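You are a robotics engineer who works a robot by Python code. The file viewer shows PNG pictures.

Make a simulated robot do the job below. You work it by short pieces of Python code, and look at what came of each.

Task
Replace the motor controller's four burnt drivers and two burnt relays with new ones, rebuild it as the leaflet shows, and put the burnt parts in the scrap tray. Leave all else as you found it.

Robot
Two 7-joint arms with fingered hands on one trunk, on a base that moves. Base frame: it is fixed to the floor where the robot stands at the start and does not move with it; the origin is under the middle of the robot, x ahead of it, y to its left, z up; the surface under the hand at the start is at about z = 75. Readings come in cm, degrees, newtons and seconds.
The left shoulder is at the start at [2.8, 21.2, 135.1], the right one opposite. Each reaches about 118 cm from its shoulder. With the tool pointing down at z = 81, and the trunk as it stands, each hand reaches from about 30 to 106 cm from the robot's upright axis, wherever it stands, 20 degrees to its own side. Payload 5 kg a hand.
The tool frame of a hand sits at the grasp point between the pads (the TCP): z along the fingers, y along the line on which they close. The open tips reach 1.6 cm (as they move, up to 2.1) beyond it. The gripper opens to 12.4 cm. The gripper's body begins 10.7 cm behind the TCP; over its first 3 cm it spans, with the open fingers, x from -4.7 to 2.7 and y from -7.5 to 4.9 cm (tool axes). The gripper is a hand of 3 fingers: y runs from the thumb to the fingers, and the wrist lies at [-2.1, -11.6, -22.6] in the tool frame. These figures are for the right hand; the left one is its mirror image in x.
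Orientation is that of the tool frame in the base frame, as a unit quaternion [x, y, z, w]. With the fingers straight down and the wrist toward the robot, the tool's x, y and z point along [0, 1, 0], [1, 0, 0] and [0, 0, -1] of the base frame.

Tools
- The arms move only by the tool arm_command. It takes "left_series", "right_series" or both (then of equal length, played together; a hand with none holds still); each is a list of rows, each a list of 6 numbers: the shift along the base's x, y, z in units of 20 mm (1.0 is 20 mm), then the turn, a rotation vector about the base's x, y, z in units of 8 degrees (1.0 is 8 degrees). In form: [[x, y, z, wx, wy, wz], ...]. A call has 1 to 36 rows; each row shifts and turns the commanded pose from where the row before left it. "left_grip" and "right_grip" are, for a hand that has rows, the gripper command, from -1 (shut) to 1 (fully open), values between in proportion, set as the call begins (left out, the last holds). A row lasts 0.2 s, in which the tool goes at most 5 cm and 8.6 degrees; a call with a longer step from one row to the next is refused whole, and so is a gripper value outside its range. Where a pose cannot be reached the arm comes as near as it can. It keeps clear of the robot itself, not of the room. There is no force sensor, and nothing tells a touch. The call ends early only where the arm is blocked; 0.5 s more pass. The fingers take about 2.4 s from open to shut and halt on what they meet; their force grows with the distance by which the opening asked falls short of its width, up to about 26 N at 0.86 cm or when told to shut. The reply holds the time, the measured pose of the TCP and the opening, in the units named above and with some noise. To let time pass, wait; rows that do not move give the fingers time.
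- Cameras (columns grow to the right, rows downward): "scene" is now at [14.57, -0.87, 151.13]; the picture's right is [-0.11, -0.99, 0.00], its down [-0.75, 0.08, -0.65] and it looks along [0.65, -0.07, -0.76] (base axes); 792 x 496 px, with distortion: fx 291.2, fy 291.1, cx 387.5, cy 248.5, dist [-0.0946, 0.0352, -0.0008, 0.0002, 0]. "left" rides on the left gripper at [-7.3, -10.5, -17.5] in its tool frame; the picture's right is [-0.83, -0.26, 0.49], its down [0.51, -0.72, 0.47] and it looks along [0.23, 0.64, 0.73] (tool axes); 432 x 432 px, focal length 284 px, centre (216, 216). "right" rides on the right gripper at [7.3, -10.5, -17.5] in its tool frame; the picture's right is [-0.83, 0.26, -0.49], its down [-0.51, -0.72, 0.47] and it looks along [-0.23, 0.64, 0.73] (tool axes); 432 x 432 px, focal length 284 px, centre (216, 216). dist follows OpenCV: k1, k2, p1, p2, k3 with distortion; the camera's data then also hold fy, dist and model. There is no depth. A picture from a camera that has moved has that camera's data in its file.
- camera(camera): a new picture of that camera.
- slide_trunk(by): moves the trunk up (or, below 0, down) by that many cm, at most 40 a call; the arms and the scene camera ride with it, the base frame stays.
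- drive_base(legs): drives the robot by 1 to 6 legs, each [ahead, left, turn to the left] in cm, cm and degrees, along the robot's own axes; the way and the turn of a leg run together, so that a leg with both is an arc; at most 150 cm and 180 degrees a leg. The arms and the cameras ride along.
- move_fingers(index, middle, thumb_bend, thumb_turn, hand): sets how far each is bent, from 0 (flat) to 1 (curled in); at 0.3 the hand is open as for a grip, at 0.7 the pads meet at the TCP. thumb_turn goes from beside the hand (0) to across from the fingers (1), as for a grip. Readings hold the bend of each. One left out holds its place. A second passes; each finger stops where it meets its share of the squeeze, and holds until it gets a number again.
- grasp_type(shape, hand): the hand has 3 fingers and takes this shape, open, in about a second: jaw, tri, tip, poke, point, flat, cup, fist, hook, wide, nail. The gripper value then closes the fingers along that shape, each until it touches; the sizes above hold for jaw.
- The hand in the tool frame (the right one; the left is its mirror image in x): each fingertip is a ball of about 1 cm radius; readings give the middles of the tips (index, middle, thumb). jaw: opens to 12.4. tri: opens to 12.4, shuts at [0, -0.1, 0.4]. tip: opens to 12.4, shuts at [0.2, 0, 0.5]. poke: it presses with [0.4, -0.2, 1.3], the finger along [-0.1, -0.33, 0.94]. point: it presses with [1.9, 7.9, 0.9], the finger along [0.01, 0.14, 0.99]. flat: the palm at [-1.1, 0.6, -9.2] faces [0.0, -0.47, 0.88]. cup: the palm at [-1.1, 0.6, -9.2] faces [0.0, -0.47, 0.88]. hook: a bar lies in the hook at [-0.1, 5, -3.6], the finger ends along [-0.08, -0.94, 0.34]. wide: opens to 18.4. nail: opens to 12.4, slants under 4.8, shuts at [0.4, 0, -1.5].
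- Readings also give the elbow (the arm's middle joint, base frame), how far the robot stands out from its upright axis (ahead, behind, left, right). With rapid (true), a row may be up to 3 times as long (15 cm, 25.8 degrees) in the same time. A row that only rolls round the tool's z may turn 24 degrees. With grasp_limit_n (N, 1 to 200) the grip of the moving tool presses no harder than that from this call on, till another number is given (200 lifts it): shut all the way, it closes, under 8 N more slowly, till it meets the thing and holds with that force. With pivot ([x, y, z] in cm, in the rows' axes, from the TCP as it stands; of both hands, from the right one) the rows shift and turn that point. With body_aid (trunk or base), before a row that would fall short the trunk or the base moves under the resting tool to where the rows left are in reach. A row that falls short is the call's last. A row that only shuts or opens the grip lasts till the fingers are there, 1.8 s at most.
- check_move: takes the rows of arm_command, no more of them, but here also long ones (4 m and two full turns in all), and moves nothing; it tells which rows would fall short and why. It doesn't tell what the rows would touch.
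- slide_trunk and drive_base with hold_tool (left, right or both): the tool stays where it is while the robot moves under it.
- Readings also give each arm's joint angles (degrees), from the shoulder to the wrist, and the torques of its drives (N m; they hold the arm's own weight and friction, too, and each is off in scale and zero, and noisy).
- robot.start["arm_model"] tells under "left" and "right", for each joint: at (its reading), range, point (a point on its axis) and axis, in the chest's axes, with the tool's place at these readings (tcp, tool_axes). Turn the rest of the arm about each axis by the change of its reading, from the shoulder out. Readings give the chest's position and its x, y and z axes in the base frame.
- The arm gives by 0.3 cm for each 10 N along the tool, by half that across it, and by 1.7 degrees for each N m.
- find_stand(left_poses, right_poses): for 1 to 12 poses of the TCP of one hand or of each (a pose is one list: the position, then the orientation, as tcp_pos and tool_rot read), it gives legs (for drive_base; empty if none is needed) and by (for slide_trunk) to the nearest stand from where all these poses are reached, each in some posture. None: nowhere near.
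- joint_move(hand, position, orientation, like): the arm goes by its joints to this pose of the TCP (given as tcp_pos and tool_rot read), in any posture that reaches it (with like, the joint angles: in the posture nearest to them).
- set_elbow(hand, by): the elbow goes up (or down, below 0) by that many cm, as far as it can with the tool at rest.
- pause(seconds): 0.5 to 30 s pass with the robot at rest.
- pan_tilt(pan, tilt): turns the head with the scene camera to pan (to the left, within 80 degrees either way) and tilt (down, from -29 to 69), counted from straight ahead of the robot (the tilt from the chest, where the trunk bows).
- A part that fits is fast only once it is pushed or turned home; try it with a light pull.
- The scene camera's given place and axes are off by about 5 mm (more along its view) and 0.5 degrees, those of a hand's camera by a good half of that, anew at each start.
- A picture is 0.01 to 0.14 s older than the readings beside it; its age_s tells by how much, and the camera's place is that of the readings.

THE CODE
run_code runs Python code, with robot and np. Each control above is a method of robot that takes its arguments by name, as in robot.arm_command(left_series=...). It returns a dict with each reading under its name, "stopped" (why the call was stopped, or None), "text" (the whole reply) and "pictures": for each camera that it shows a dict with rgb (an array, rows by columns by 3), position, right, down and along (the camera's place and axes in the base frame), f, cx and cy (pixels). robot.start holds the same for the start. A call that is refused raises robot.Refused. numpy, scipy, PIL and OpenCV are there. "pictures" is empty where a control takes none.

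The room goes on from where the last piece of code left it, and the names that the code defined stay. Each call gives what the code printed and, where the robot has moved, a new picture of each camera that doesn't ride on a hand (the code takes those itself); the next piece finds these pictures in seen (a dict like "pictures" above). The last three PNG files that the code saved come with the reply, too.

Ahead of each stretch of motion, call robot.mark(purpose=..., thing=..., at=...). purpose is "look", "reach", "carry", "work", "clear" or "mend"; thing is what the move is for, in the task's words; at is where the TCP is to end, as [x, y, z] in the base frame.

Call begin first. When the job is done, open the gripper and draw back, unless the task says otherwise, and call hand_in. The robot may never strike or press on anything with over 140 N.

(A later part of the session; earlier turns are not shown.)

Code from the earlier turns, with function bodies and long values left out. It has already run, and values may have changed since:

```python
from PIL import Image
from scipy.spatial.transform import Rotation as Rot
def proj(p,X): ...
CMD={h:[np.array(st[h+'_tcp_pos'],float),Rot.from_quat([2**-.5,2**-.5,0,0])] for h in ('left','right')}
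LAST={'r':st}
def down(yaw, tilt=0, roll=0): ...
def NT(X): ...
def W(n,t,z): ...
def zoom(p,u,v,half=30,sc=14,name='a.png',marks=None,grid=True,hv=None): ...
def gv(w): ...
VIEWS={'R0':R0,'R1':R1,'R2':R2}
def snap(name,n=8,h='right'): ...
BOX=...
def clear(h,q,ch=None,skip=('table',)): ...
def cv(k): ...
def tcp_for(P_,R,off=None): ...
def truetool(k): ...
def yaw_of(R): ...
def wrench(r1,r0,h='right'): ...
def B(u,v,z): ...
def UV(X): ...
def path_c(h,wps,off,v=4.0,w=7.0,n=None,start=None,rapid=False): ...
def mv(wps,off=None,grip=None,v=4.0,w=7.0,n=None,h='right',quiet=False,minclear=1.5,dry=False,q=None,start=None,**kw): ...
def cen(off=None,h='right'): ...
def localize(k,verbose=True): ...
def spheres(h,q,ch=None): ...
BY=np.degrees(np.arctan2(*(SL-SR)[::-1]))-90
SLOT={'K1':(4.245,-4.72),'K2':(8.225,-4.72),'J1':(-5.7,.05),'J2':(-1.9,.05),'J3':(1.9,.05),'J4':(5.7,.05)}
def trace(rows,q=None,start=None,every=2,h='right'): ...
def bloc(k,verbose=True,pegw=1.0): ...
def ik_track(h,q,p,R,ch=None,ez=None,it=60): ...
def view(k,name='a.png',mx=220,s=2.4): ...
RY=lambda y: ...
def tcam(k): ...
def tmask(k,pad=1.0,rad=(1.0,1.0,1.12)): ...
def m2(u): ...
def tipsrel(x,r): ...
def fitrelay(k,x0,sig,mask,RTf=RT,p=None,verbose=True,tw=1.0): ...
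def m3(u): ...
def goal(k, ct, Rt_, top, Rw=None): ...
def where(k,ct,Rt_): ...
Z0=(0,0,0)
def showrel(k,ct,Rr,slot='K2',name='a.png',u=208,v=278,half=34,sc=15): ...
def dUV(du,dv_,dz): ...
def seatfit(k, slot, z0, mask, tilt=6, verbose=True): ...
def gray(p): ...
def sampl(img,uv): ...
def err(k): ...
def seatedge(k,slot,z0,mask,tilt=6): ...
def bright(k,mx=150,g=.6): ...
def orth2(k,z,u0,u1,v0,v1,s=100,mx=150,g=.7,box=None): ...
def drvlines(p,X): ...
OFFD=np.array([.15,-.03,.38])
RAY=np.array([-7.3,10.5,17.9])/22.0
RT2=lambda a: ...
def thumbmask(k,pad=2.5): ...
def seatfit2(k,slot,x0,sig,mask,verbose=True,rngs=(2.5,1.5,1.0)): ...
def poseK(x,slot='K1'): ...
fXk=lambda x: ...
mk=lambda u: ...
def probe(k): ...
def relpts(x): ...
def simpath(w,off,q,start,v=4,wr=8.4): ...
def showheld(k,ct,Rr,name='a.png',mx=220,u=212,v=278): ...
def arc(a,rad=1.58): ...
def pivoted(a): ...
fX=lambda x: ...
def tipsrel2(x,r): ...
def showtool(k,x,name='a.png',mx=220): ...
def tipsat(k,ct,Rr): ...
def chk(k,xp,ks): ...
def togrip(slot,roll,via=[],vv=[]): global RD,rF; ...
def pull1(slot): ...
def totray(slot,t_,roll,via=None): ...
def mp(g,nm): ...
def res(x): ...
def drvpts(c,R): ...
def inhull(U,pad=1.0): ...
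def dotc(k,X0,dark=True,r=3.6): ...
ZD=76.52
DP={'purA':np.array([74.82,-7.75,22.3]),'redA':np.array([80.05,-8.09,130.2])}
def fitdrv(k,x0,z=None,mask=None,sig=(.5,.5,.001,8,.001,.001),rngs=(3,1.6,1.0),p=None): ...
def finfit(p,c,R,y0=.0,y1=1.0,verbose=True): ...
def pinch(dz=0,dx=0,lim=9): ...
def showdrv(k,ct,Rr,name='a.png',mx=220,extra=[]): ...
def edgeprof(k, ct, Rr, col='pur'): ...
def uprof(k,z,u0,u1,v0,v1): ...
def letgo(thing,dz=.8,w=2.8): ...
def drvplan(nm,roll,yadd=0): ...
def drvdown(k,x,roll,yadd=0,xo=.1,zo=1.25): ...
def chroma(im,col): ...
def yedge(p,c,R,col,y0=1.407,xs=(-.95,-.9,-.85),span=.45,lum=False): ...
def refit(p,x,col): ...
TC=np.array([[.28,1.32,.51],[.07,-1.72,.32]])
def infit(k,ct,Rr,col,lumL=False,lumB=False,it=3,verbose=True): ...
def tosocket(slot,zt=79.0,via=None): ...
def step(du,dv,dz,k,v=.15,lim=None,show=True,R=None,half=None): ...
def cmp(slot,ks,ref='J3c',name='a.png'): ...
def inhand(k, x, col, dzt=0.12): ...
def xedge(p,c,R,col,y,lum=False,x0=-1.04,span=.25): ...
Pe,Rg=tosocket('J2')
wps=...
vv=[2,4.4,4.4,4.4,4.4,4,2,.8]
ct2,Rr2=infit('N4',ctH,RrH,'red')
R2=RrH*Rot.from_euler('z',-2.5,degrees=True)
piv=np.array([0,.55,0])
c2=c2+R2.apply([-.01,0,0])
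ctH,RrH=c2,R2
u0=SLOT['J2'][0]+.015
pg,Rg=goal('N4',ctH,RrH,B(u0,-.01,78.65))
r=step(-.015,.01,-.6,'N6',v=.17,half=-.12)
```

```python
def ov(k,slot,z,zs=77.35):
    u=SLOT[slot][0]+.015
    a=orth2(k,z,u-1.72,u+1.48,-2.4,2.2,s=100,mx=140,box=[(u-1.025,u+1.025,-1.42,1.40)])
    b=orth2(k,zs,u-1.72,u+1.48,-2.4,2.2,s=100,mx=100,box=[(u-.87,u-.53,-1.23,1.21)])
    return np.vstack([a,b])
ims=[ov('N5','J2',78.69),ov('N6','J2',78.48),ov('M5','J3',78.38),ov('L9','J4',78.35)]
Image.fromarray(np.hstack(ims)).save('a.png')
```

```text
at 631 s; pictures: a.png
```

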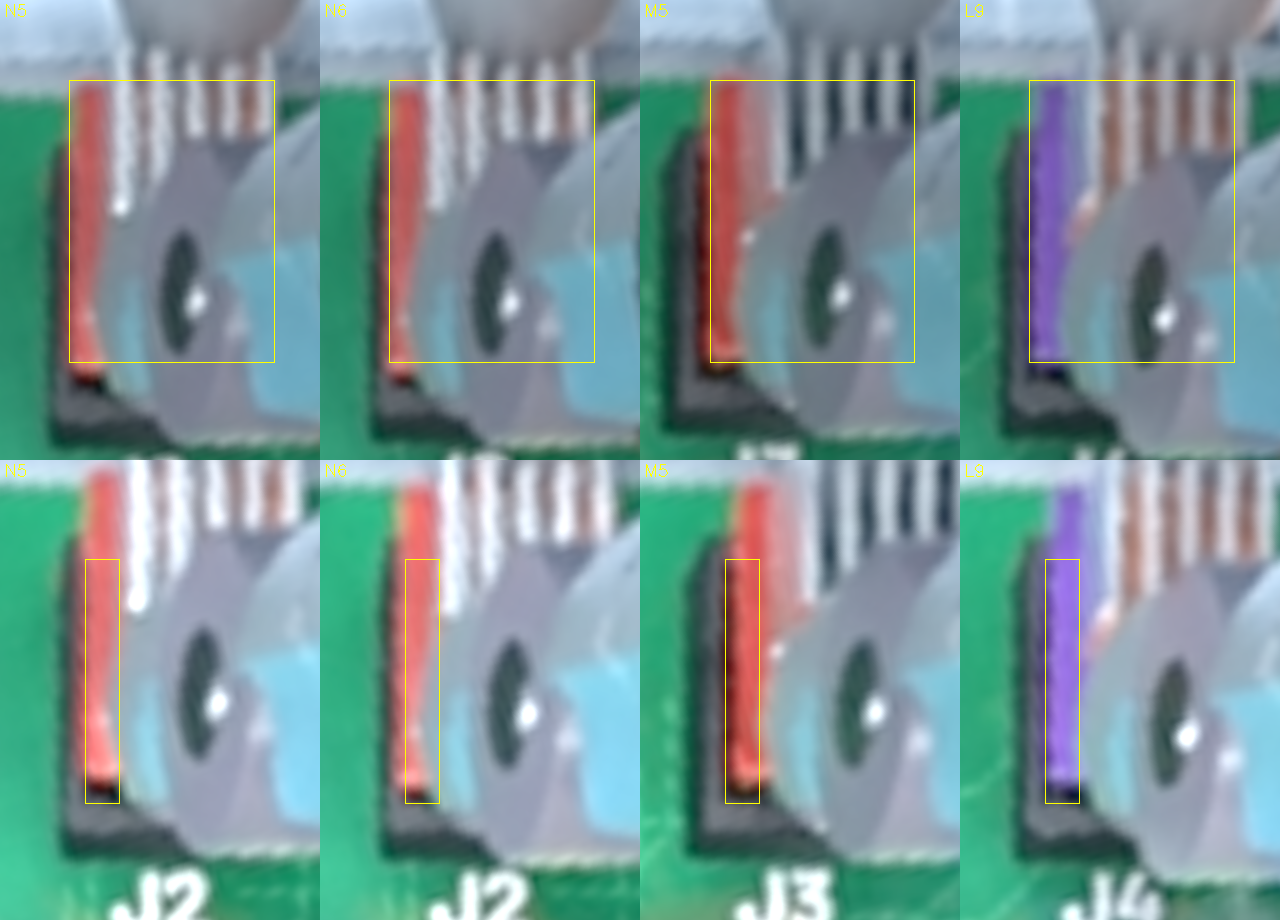

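```python
r=step(.03,.17,0,'N7',v=.07)
Image.fromarray(np.hstack([ov('N6','J2',78.4),ov('N7','J2',78.4),ov('M5','J3',78.4)])).save('b.png')
```

```text
N7 labels 6 rms px 0.08 tcp uv [-1.41  0.44 79.94] true-cmd uvz [-0.06 -0.19  0.46] rot [ 0.28  0.15 -0.43]
   part at uvz [-1.88  0.01 78.35] rot about u,v,z [ 0.1  0.1 -0.1]
   F [ 2.54 -0.49 -3.6   0.    0.49 -0.02] [0.29, 1.36, 0.51] [0.06, -1.74, 0.25] 1.12
   fins: off 0.022 yaw 0.8 amp [11, 12]
zoom origin 183 254 scale 16
at 632 s; pictures: scene, a.png, b.png
```

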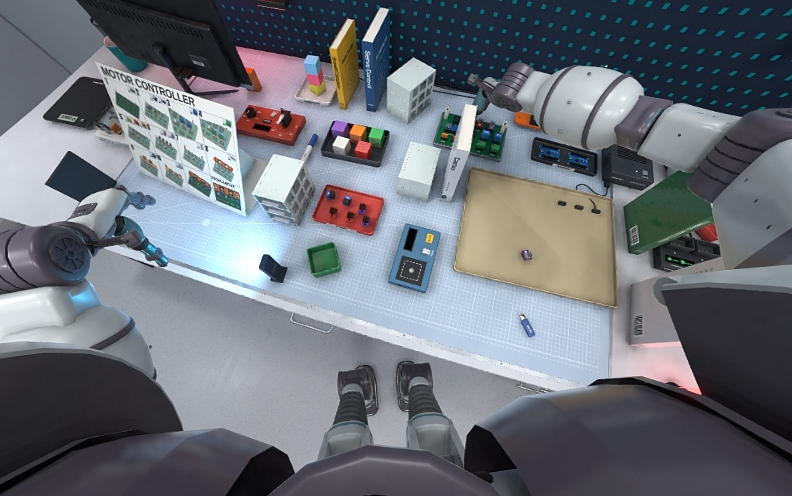

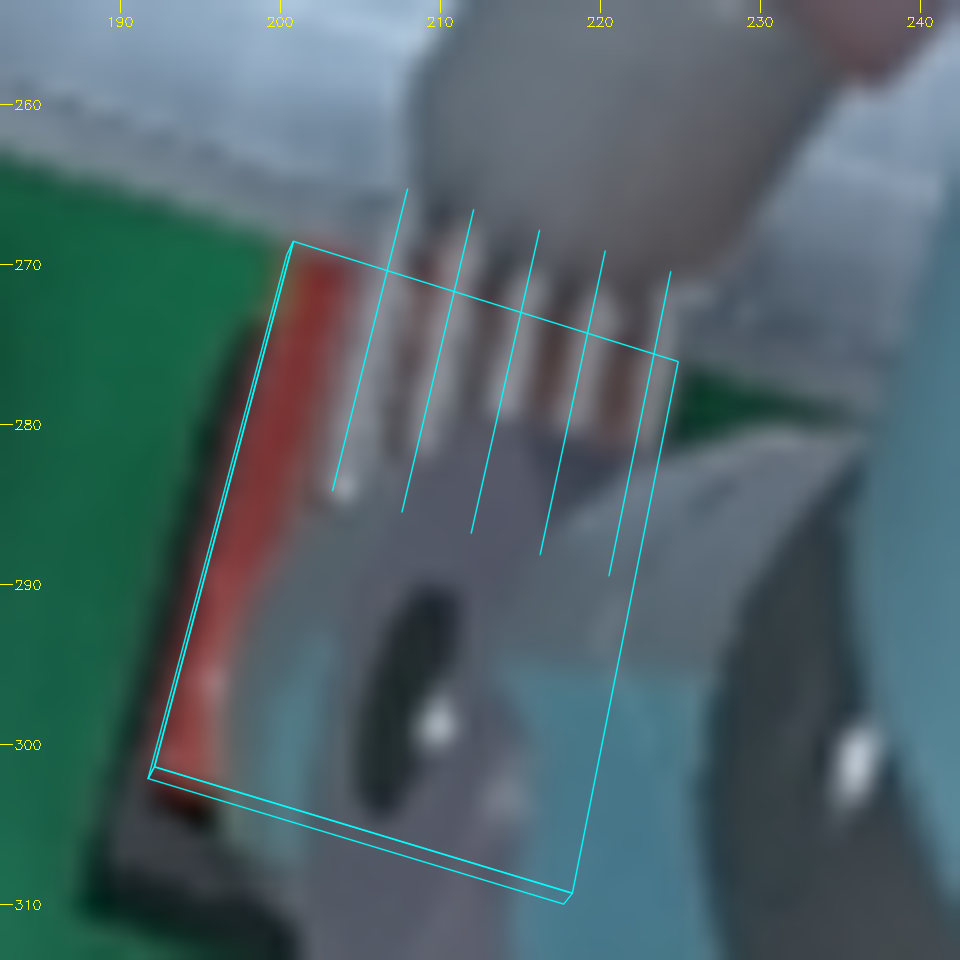

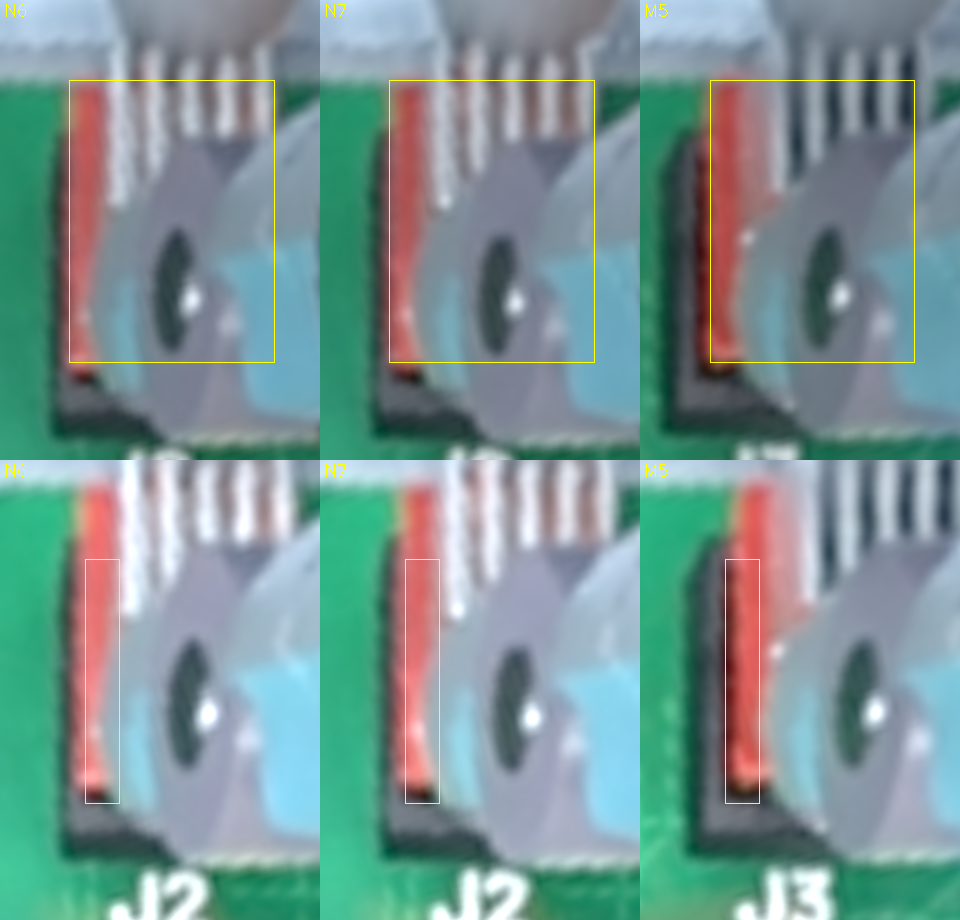

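```python
r=step(0,-.08,-.45,'N8',v=.15,lim=18,show=False)
Image.fromarray(np.hstack([ov('N7','J2',78.4),ov('N8','J2',78.4),ov('M6','J3',78.4)])).save('b.png')
```

```text
N8 labels 6 rms px 0.07 tcp uv [-1.43  0.47 79.75] true-cmd uvz [-0.07 -0.09  0.72] rot [ 0.32  0.09 -0.45]
   part at uvz [-1.89  0.04 78.15] rot about u,v,z [ 0.1  0.2 -0.1]
   F [  4.04   0.02 -11.24   0.08   0.44   0.16] [0.29, 1.36, 0.51] [0.06, -1.74, 0.25] 1.07
   fins: off 0.049 yaw 1.1 amp [11, 9]
at 633 s; pictures: scene, b.png
```

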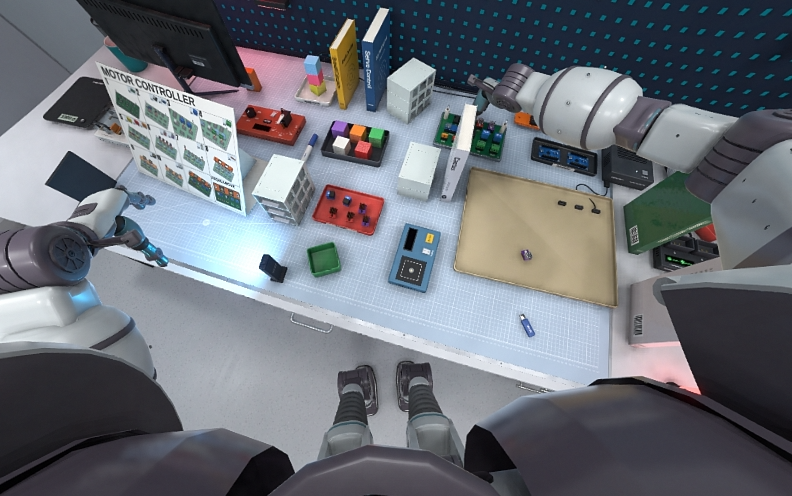

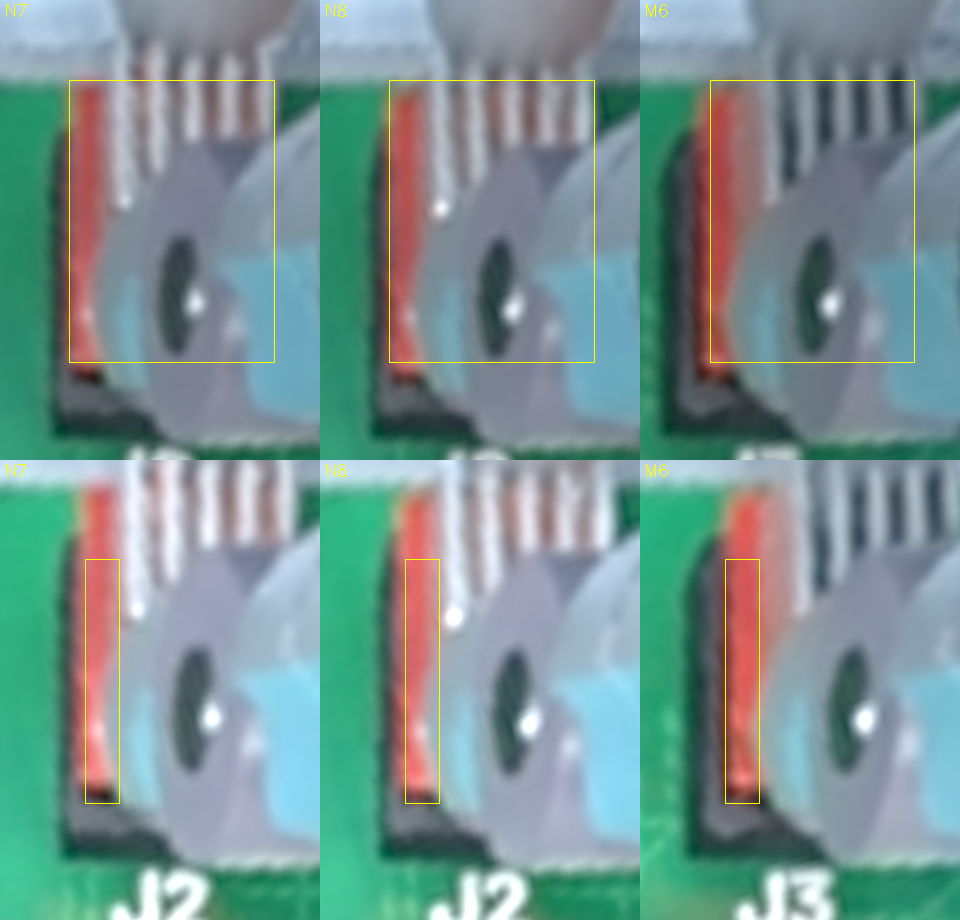

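```python
r=step(0,-.03,-.4,'N9',v=.15,lim=20,show=False)
cmp('J2',['N8','N9'],ref='J2c')
```

```text
N9 labels 6 rms px 0.09 tcp uv [-1.44  0.46 79.36] true-cmd uvz [-0.09 -0.06  0.73] rot [ 0.32  0.08 -0.47]
   part at uvz [-1.91  0.03 77.77] rot about u,v,z [ 0.1  0.2 -0.2]
   F [  2.15  -0.62 -10.7   -0.08   0.02  -0.11] [0.3, 1.32, 0.51] [-0.03, -1.69, 0.32] 1.06
   fins: off 0.063 yaw 2.1 amp [9, 9]
at 634 s; pictures: scene, a.png
```

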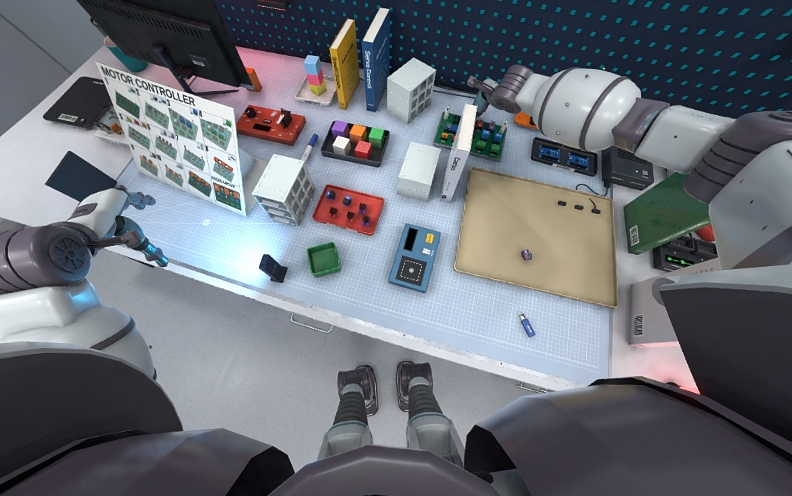

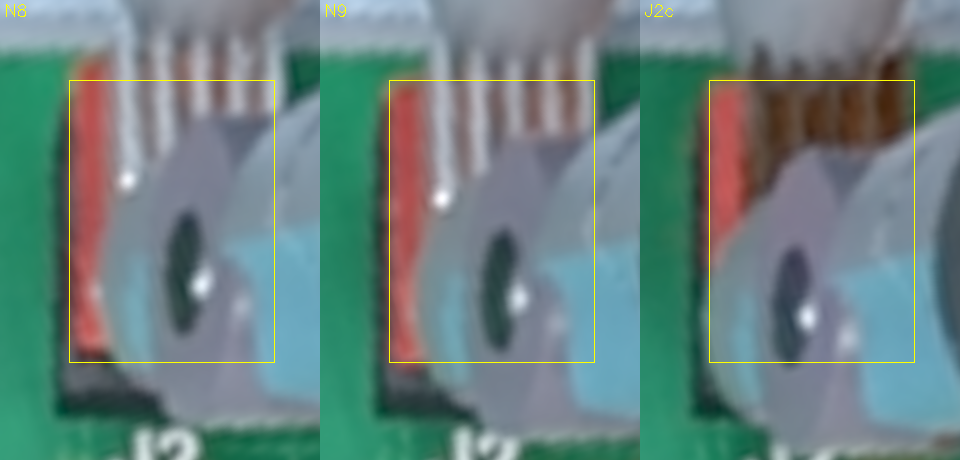

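```python
r=step(0.02,0,-.4,'N10',v=.15,show=False)
cmp('J2',['N9','N10'],ref='J2c')
```

```text
N10 labels 6 rms px 0.08 tcp uv [-1.46  0.48 79.27] true-cmd uvz [-0.12 -0.05  1.04] rot [ 0.34 -0.01 -0.43]
   part at uvz [-1.92  0.05 77.67] rot about u,v,z [ 0.2  0.3 -0.1]
   F [  1.51  -1.18 -16.7    0.21   0.15   0.16] [0.3, 1.32, 0.51] [-0.03, -1.64, 0.26] 1.07
   fins: off 0.057 yaw 2.1 amp [11, 11]
at 635 s; pictures: scene, a.png
```

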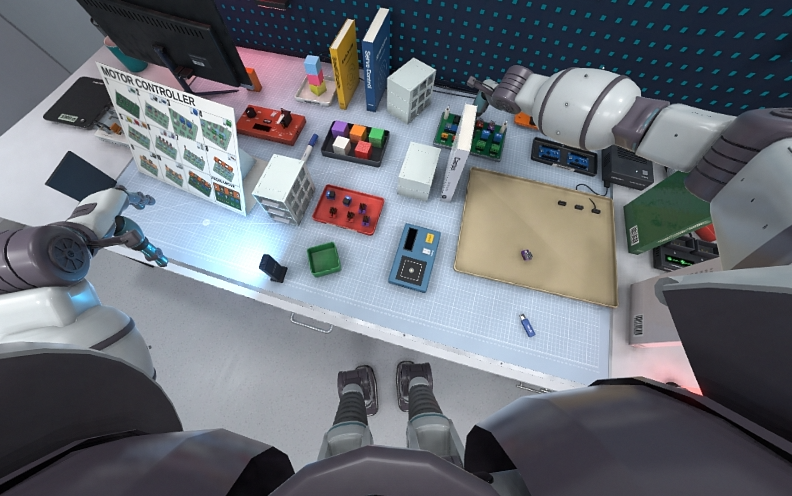

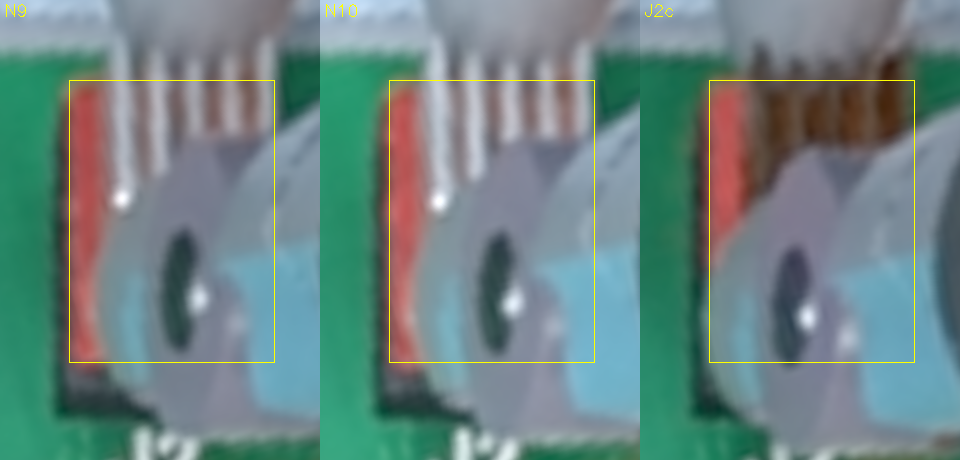

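```python
r=letgo('new red driver in J2',dz=.87)
snap('N11',8); bloc('N11'); cmp('J2',['N10','N11'],ref='J2b')
BOX.pop('mpurB',None)
roll=25
P,Rg,Ph=drvplan('purB',roll); c=cen(OFFD); print(NT(Ph),DP['purB'])
wps=[(c+[0,0,3.5],None),(W(106,27,85),down(-22,0,11)),(W(97,22,86),down(3,0,2)),(W(86,18,86.5),down(45,0,0)),(W(78,15,86),down(100,0,8)),(Ph+[0,0,2],Rg),(Ph,Rg)]
vv=[2.5,4.4,4.4,4.4,4.4,4.4,2]
rows,end=path_c('right',wps,OFFD,vv,8)
q=trace(rows)
mv([(P,Rg)],OFFD,dry=True,q=q,start=end)
```

```text
636.9 2.92 [[0.15, 2.41, 0.51], [-1.34, -0.44, -5.72], [-0.02, -2.48, 0.24]] None
N11 labels 5 rms px 0.09 tcp uv [-1.34  0.37 79.14] true-cmd uvz [-0.   -0.15  0.04] rot [ 0.17  0.21 -0.47]
[69.1 13.3 81.1] [ 67.57 -14.1  185.3 ]
0 [109.6  35.9  80.4] -27 q [ 73  50 -84  79  37 -42  85] elbow [ 70.4  -2.  118.4] (3.1, 'book', 0) 0.0
2 [109.2  34.1  83.7] -25 q [ 75  53 -85  83  40 -44  81] elbow [ 70.   -4.1 120.5] (4.6, 'book', 14) 0.0
4 [105.7  26.5  85.4] -21 q [ 75  63 -86  91  42 -43  75] elbow [ 66.6 -10.5 123.6] (5.9, 'book', 14) 0.0
6 [100.9  23.6  86.1] -8 q [ 77  69 -89  98  45 -38  61] elbow [ 64.  -14.3 125.9] (9.0, 'book', 14) 0.0
8 [96.3 21.6 86.4] 6 q [ 78  74 -93 103  50 -34  45] elbow [ 61.6 -17.  127.9] (12.3, 'book', 14) 0.0
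10 [92.3 20.  86.7] 20 q [ 80  78 -96 106  63 -27  22] elbow [ 59.3 -19.1 129.5] (12.3, 'book', 21) 0.0
12 [88.6 18.8 86.8] 34 q [ 82  81 -99 107  83 -25  -8] elbow [ 57.5 -20.6 130.6] (12.7, 'book', 21) 0.0
14 [85.7 17.8 86.9] 47 q [ 81  83 -98 107 102 -29 -38] elbow [ 56.5 -21.2 131. ] (13.2, 'book', 21) 0.0
16 [83.3 17.  86.8] 61 q [ 80  82 -97 105 115 -38 -59] elbow [ 56.8 -21.1 130.8] (13.8, 'book', 21) 0.0
18 [81.3 16.2 86.7] 75 q [ 80  81 -96 103 120 -48 -73] elbow [ 57.7 -20.4 130.3] (14.5, 'book', 21) 0.0
20 [79.5 15.6 86.5] 89 q [ 80  79 -96 101 122 -58 -84] elbow [ 58.9 -19.4 129.7] (15.0, 'book', 18) 0.0
22 [77.8 15.  86.3] 103 q [ 81  76 -96 100 120 -68 -91] elbow [ 60.4 -18.2 129. ] (15.4, 'book', 18) 0.0
24 [75.8 14.6 86.1] 117 q [ 82  74 -98 101 115 -75 -95] elbow [ 61.9 -16.9 128.5] (15.6, 'book', 18) 0.0
26 [73.8 14.2 85.8] 130 q [ 83  71 -99 104 109 -82 -99] elbow [ 63.2 -15.5 128. ] (15.2, 'book', 17) 0.0
28 [71.8 13.9 85.4] 144 q [  83   69 -101  107  103  -87 -103] elbow [ 64.5 -14.1 127.4] (13.5, 'book', 16) 0.0
30 [70.2 13.7 84.8] 158 q [  83   66 -104  110   97  -93 -106] elbow [ 65.9 -12.4 126.6] (10.0, 'book', 0) 0.0
32 [69.2 13.6 84. ] 172 q [  83   63 -107  113   90  -97 -111] elbow [ 67.3 -10.5 125.7] (6.8, 'book', 1) 0.0
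34 [69.  13.6 82.4] -180 q [  83   60 -109  114   85  -99 -114] elbow [ 68.3  -8.8 124.6] (4.6, 'book', 1) 0.0
35 [69.  13.6 81.4] -180 q [  82   60 -109  113   84  -99 -114] elbow [ 68.4  -8.5 124.1] (4.2, 'book', 1) 0.0
sim rows 1 min clear (5.1, 'book', 2) at 0 ikerr 0.0 limit margin [91. 82. 36. 33. 82. 19. 58.] end q [  79.   59. -111.  111.   82.  -96. -114.] elbow [ 68.1  -8.3 122.7]
at 637 s; pictures: scene, a.png
```

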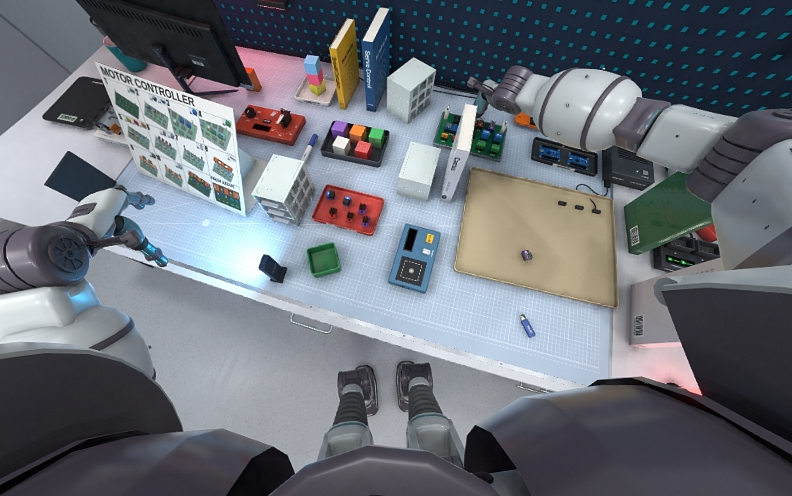

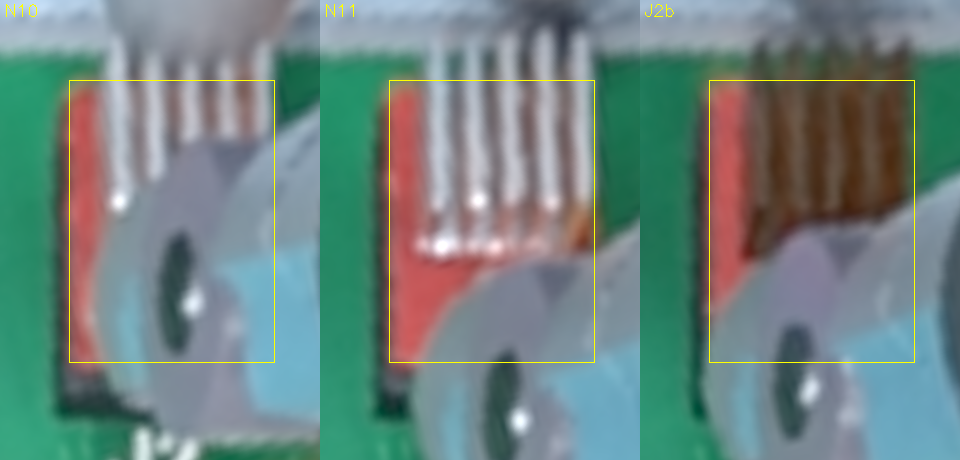

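```python
robot.mark(purpose='reach',thing='new purple driver',at=tcp_for(P,Rg,OFFD).round(1).tolist())
r=mv(wps,OFFD,v=vv,w=8)
snap('O1',12); localize('O1')
p=cv('O1'); x0=np.r_[DP['purB'][:2],ZD,DP['purB'][2],0,0]
X=drvpts(x0[:3],RY(x0[3])); uv=np.ravel(proj(p,x0[:3][None]))
pg=dict(p); pg['rgb']=(255*np.clip(p['rgbf']/200,0,1)**.8).astype(np.uint8)
zoom(pg,uv[0],uv[1]-5,34,14,'a.png',marks=drvlines(p,X)); view('O1','b.png')
```

```text
sim rows 36 min clear (3.1, 'book', 0) at 0 ikerr 0.0 limit margin [87. 64. 38. 30. 42. 15. 58.] end q [  82.   60. -109.  113.   84.  -99. -114.] elbow [ 68.4  -8.5 124.1]
right t 645.1 tcp [68.95, -13.58, 81.55] err [-0.02  0.04  0.16] [ 0.  -0.3 -0.3] w 2.91 elbow [59.92, -33.98, 124.12] q [81.6, 60.0, -109.1, 112.9, 84.2, -98.6, -113.5]
   tips [0.15, 2.41, 0.51] [-0.02, -2.48, 0.24] tq [22.36, 10.06, 13.65, 4.81, 0.92, -1.9, 0.26]
O1 pegs 0 rms None dv [0. 0. 0. 0. 0. 0.] true [ 69.   -13.69  81.6 ] true-cmd [ 0.03 -0.08  0.21] [-0.1  -0.33 -0.2 ]
zoom origin 181 249 scale 14
at 645 s; pictures: scene, a.png, b.png
```

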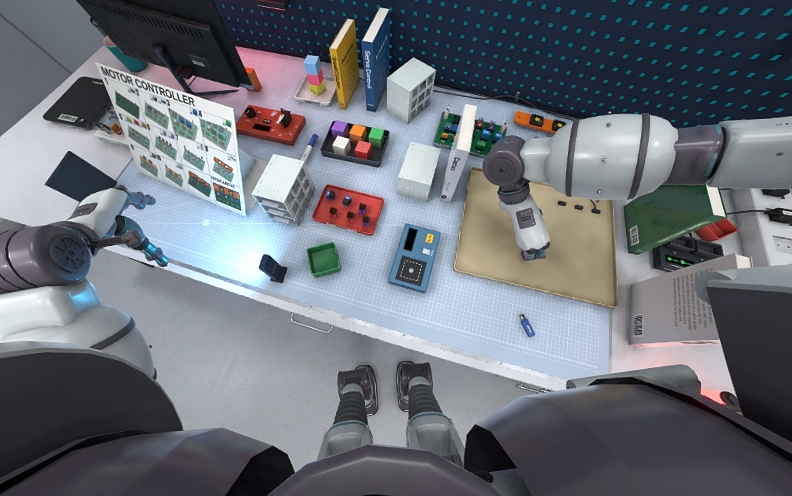

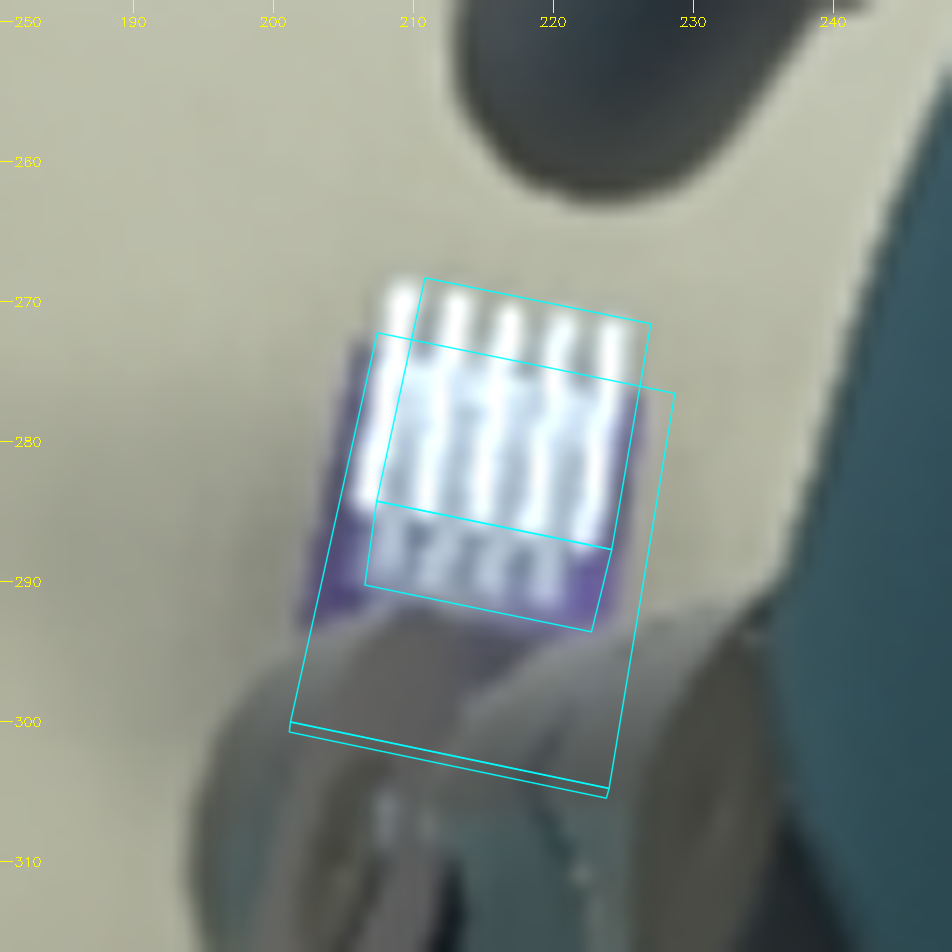

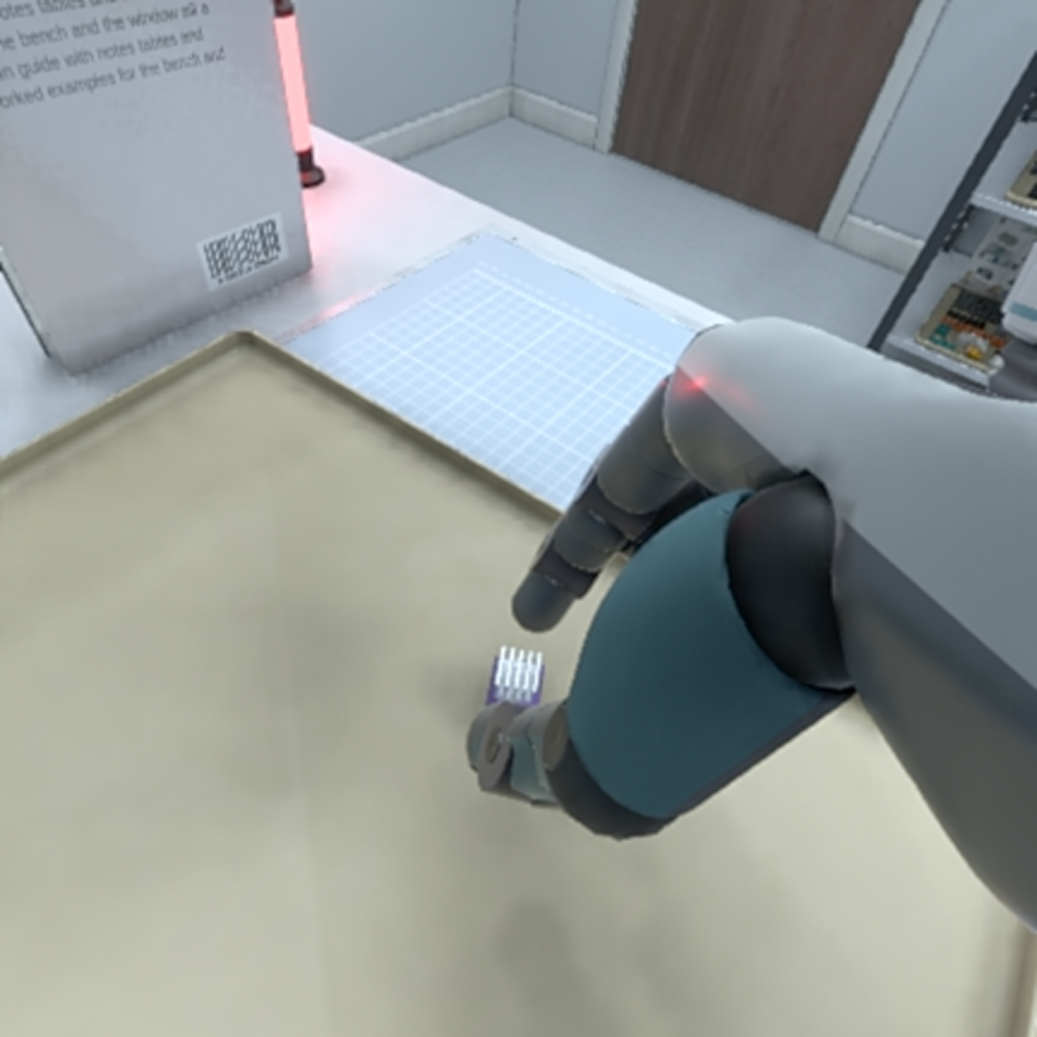

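```python
x0[:3]+=RY(x0[3]).apply([-.18,-.05,0])
xP=refit(p,x0,'pur'); z0=zoom(p,215,283,30,10,None,marks=drvlines(p,drvpts(xP[:3],RY(xP[3]))))
r=drvdown('O1',xP,roll,yadd=-1,xo=.03,zo=1.25); rF=r
snap('O2',12); localize('O2')
p=cv('O2'); pt,Rt=truetool('O2')
x=refit(p,xP,'pur'); X=drvpts(x[:3],RY(x[3]))
print('closed tips in part',RY(x[3]).inv().apply(pt+Rt.apply(TC)-x[:3]).round(2))
Image.fromarray(np.hstack([z0,zoom(p,213,284,30,10,None,marks=drvlines(p,X))])).save('a.png')
```

```text
refit [ 67.66 -14.21  76.52 187.14   0.     0.  ] left edge [0.01, 0.03, 0.04]
zoom origin 185 253 scale 10
sim rows 6 min clear (4.4, 'book', 1) at 0 ikerr 0.01 limit margin [89. 82. 36. 31. 80. 17. 58.] end q [  79.   59. -111.  112.   81.  -96. -114.] elbow [ 68.1  -8.3 122.5]
right t 646.6 tcp [67.06, -13.88, 78.03] err [-0.13 -0.02  0.19] [-0.2 -0.3 -0.7] w 2.37 elbow [59.47, -33.74, 122.41] q [78.2, 59.3, -110.2, 111.8, 81.0, -95.9, -113.6]
   tips [0.23, 2.34, 0.61] [-0.06, -2.36, 0.37] tq [22.06, 11.03, 12.51, 5.92, 0.81, -1.88, 0.34]
O2 pegs 0 rms None dv [0. 0. 0. 0. 0. 0.] true [ 67.25 -13.83  77.96] true-cmd [0.06 0.02 0.12] [-0.19 -0.39 -0.73]
refit [ 67.87 -14.07  76.52 187.09   0.     0.  ] left edge [-0.06, 0.03, 0.06]
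closed tips in part [[-0.01  1.95  1.09]
 [-0.08 -1.1   1.19]]
zoom origin 183 254 scale 10
at 647 s; pictures: scene, a.png
```

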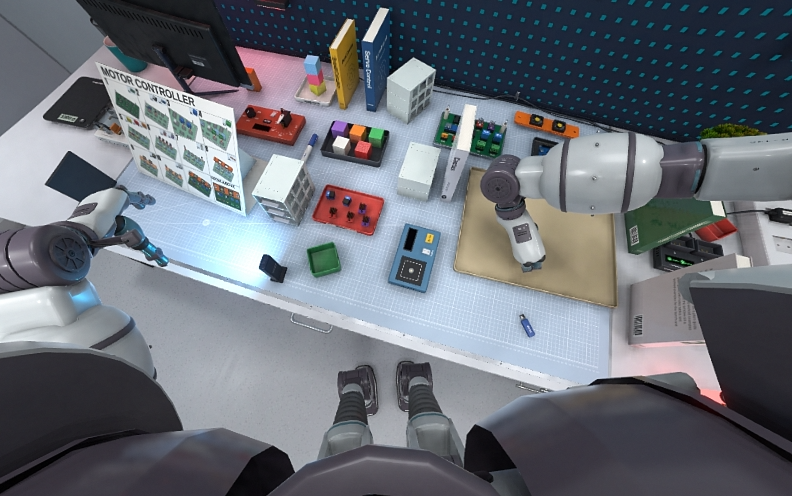

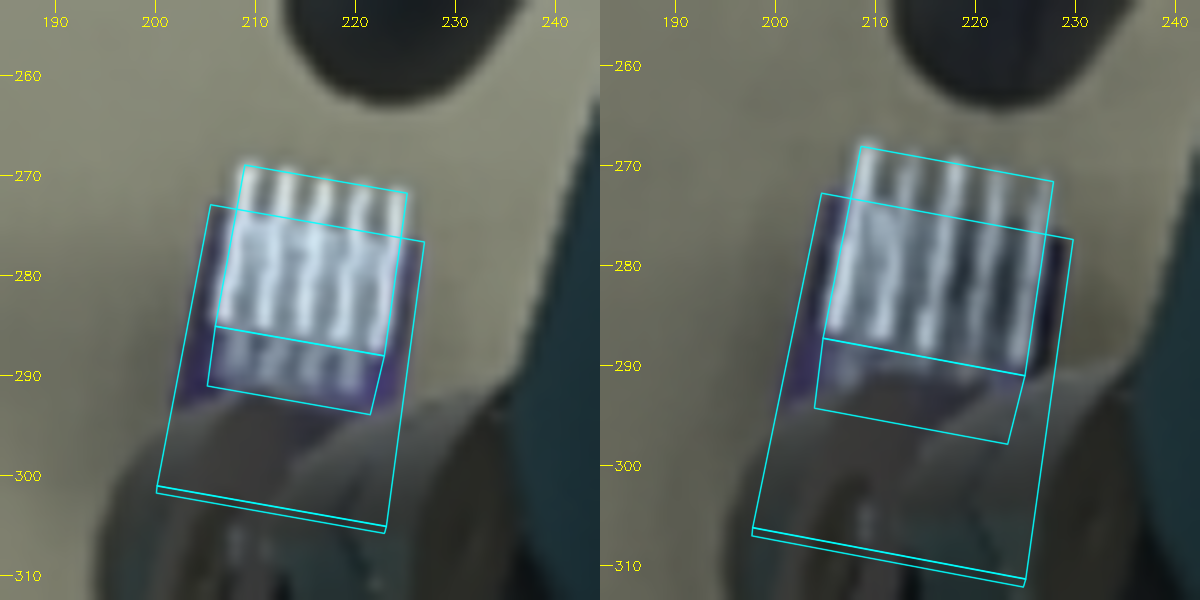

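```python
xP2=x.copy(); xP2[:3]+=RY(x[3]).apply([0,.06,0])
r=pinch(dz=.08,dx=-.08,lim=10)
snap('O3',12); localize('O3'); print(err('O3'),wrench(r,rF)[0])
pt,Rt=truetool('O2'); d=CMD['right'][0]-VIEWS['O2']['cmd'][0]
ct0=Rt.inv().apply(xP2[:3]-pt-d)+RAY*(.06/.88); Rr0=Rt.inv()*RY(xP2[3])
print(ct0); finfit(tcam('O3'),ct0,Rr0,.25,.85)
showdrv('O3',ct0,Rr0,'a.png',mx=200)
```

```text
647.5 0.9 [[0.28, 1.39, 0.67], [-1.34, -0.44, -5.72], [-0.03, -1.91, 0.38]] None
O3 pegs 0 rms None dv [0. 0. 0. 0. 0. 0.] true [ 67.26 -13.66  78.12] true-cmd [0.08 0.12 0.2 ] [-0.11 -0.43 -0.71]
[0.07804378 0.12420371 0.19619429] [ 1.48 -0.33 -2.54 -0.17  0.59 -0.23]
[-0.37560205 -0.51969671  1.57003083]
   fins: off -0.077 yaw -0.3 amp [27, 17]
zoom origin 183 254 scale 16
at 647 s; pictures: scene, a.png
```

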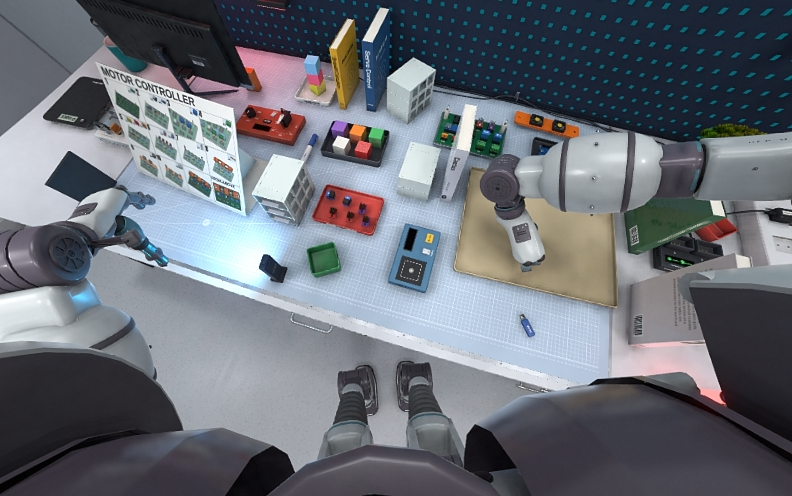

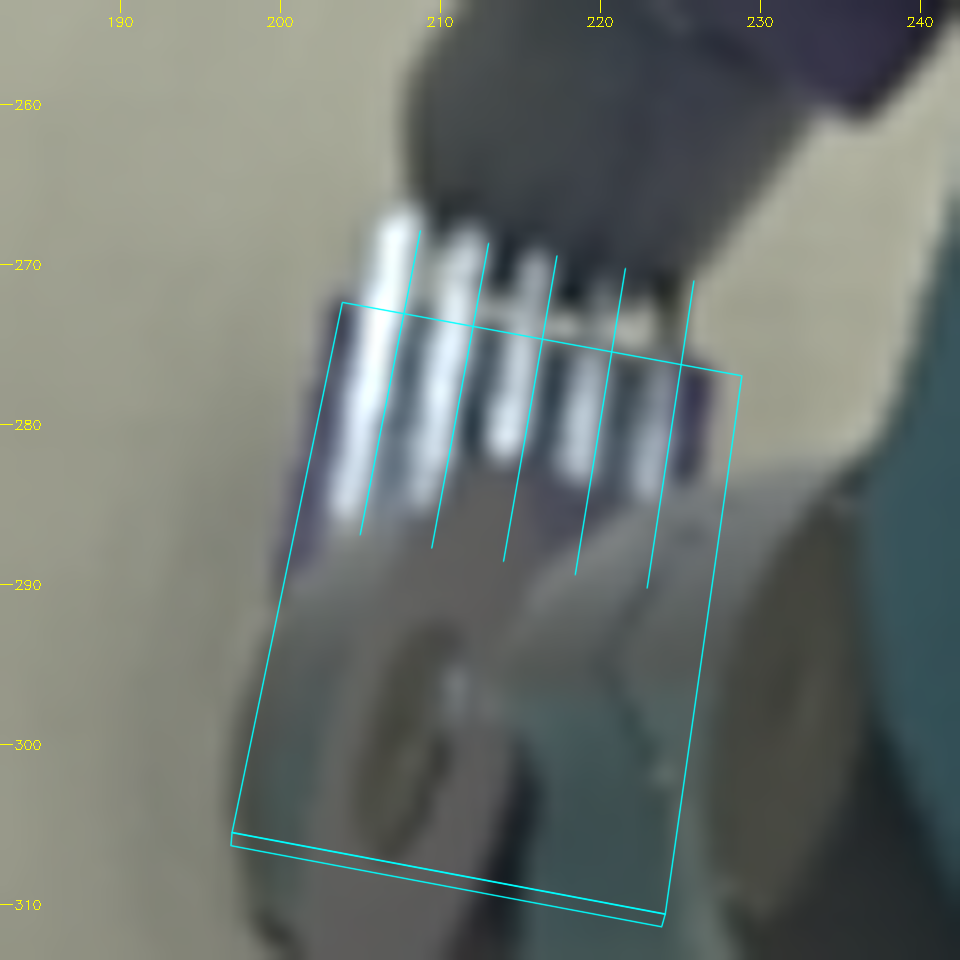

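```python
r=robot.pause(seconds=.5); LAST['r']=r; print(r['right_grip_width'],r['right_fingertips'],r['right_tcp_pos'],wrench(r,rF)[0])
snap('O4',12); localize('O4')
ct1=ct0+Rr0.apply([-.085,.08,0]); finfit(tcam('O4'),ct1,Rr0,.25,.85)
print(Rr0.inv().apply(np.array(r['right_fingertips'])[[0,2]]-ct1).round(2))
showdrv('O4',ct1,Rr0,'a.png',mx=200)
```

```text
1.19 [[0.3, 1.31, 0.51], [-1.29, -0.43, -6.33], [0.0, -1.72, 0.29]] [67.2, -13.8, 78.08] [ 0.6  -0.85 -1.13  0.03  0.36 -0.18]
O4 pegs 0 rms None dv [0. 0. 0. 0. 0. 0.] true [ 67.26 -13.66  78.13] true-cmd [0.08 0.13 0.21] [-0.1  -0.43 -0.7 ]
   fins: off 0.078 yaw 1.3 amp [22, 20]
[[ 0.13  1.76  1.23]
 [ 0.16 -1.29  1.33]]
zoom origin 183 254 scale 16
at 648 s; pictures: scene, a.png
```

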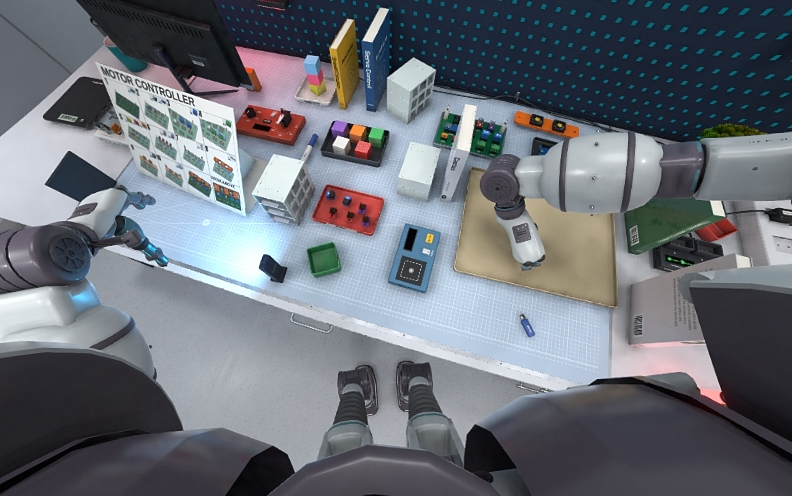

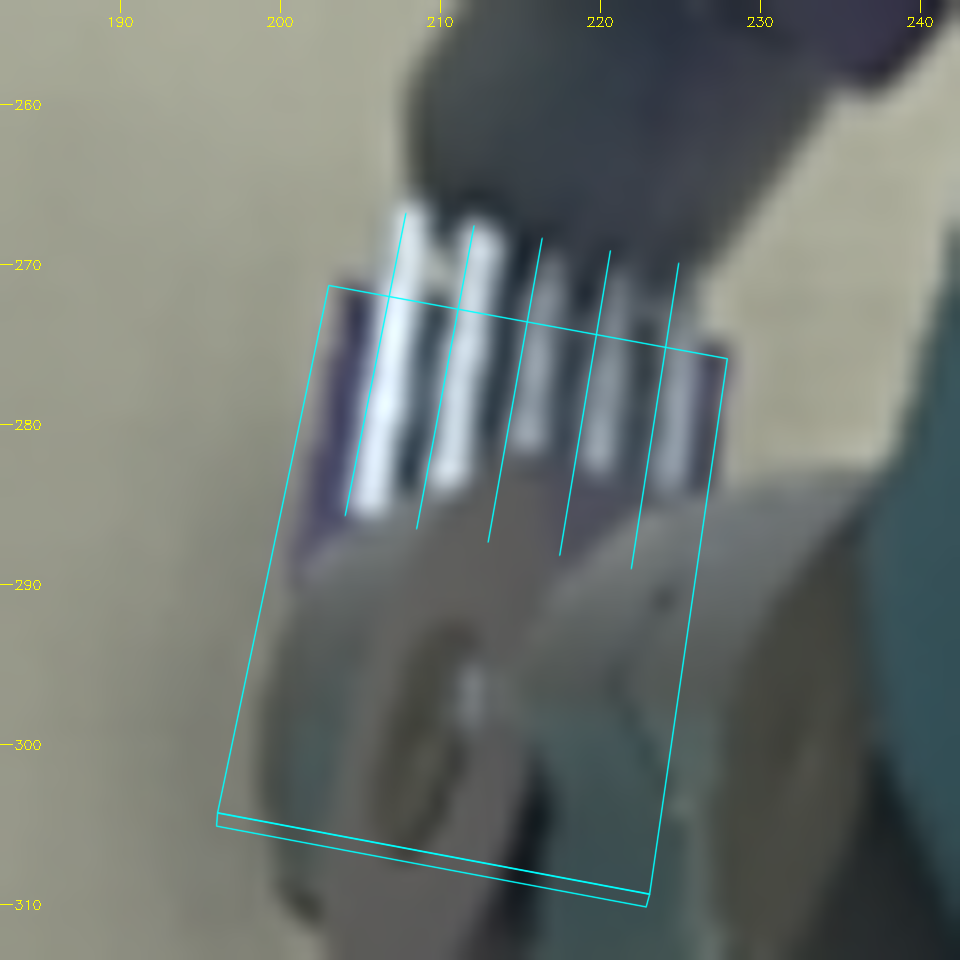

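```python
RrH=Rr0*Rot.from_euler('z',1.0,degrees=True); ctH=ct1+Rr0.apply([.085,.03,0]); finfit(tcam('O4'),ctH,RrH,.25,.85)
Pe,Rg=tosocket('J1'); c=cen(OFFD); print(yaw_of(Rg)-BY)
wps=[(c+[0,0,4],None),(W(78,15,86),down(100,0,8)),(W(87,18,86.5),down(45,0,0)),(W(98,22.5,86),down(2,0,4)),(W(107,28,85),down(-23,0,17)),(B(-3,.7,83),Rg),(Pe+[0,0,1.5],Rg),(Pe,Rg)]
vv=[2,4.4,4.4,4.4,4.4,4,2,.8]
rows,end=path_c('right',wps,OFFD,vv,8.4)
q=trace(rows,every=3)
```

```text
fins: off 0.003 yaw 0.6 amp [21, 19]
-7.025216210378485
0 [67.4 12.7 79.1] -179 q [  79   60 -110  113   81  -97 -114] elbow [ 67.9  -8.7 122.9] (4.9, 'book', 2) 0.0
3 [67.8 12.8 82.9] 171 q [  81   64 -106  114   89  -96 -110] elbow [ 66.4 -11.4 125.2] (7.4, 'book', 1) 0.0
6 [70.4 13.4 84.7] 147 q [  82   69 -101  109  101  -88 -103] elbow [ 64.1 -14.4 127. ] (13.0, 'book', 0) 0.0
9 [74.4 14.2 85.8] 123 q [ 81  73 -97 103 112 -78 -97] elbow [ 62.1 -16.6 128.2] (15.9, 'book', 17) 0.0
12 [78.4 15.2 86.4] 99 q [ 79  77 -95 100 121 -65 -90] elbow [ 59.8 -18.6 129. ] (15.3, 'book', 18) 0.0
15 [82.  16.2 86.7] 74 q [ 79  80 -95 102 120 -48 -73] elbow [ 57.8 -20.3 130.1] (14.5, 'book', 21) 0.0
18 [86.2 17.6 86.9] 50 q [ 80  82 -97 105 106 -31 -44] elbow [ 56.9 -21.  130.7] (13.4, 'book', 21) 0.0
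21 [91.5 19.7 86.8] 26 q [ 82  79 -98 105  75 -26   6] elbow [ 59.  -19.4 129.9] (12.2, 'book', 21) 0.0
24 [98.3 22.4 86.4] 1 q [ 79  72 -93 100  51 -34  49] elbow [ 62.7 -15.9 127.5] (11.4, 'book', 14) 0.0
27 [106.2  27.1  85.5] -20 q [ 76  63 -87  90  45 -36  75] elbow [ 66.5 -10.8 123.8] (7.1, 'book', 14) 0.0
30 [109.8  37.3  83.3] -30 q [ 72  52 -82  82  36 -37  93] elbow [ 69.5  -3.7 118.7] (4.7, 'book', 0) 0.0
33 [109.5  39.8  80.9] -30 q [ 70  49 -82  79  33 -37  95] elbow [ 70.   -1.5 117. ] (1.7, 'book', 0) 0.0
34 [109.5  39.8  80.5] -30 q [ 70  49 -82  79  33 -37  95] elbow [ 70.   -1.4 116.8] (1.7, 'book', 0) 0.0
at 648 s; pictures: none, as the robot has not moved
```

```python
print(BOX['book'])
X,r_=spheres('right',q); print([NT(x) for x in X[:4]],r_[:4])
qq,e=ik_track('right',q,end[0]-[0,0,1.3],end[1]); print(clear('right',qq))
qq,e=ik_track('right',q,end[0]-[0,0,2.2],end[1]); print(clear('right',qq))
```

```text
((77.5, 36.2, 75), (93, 40, 98.2))
[array([94.6, 30.6, 98.6]), array([ 96.5,  29.9, 100. ]), array([ 98.5,  29.2, 101.5]), array([ 93. ,  25.7, 102.3])] [4.2 4.2 4.2 4.5]
(1.7, 'book', 0)
(1.7, 'book', 0)
at 648 s; pictures: none, as the robot has not moved
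```

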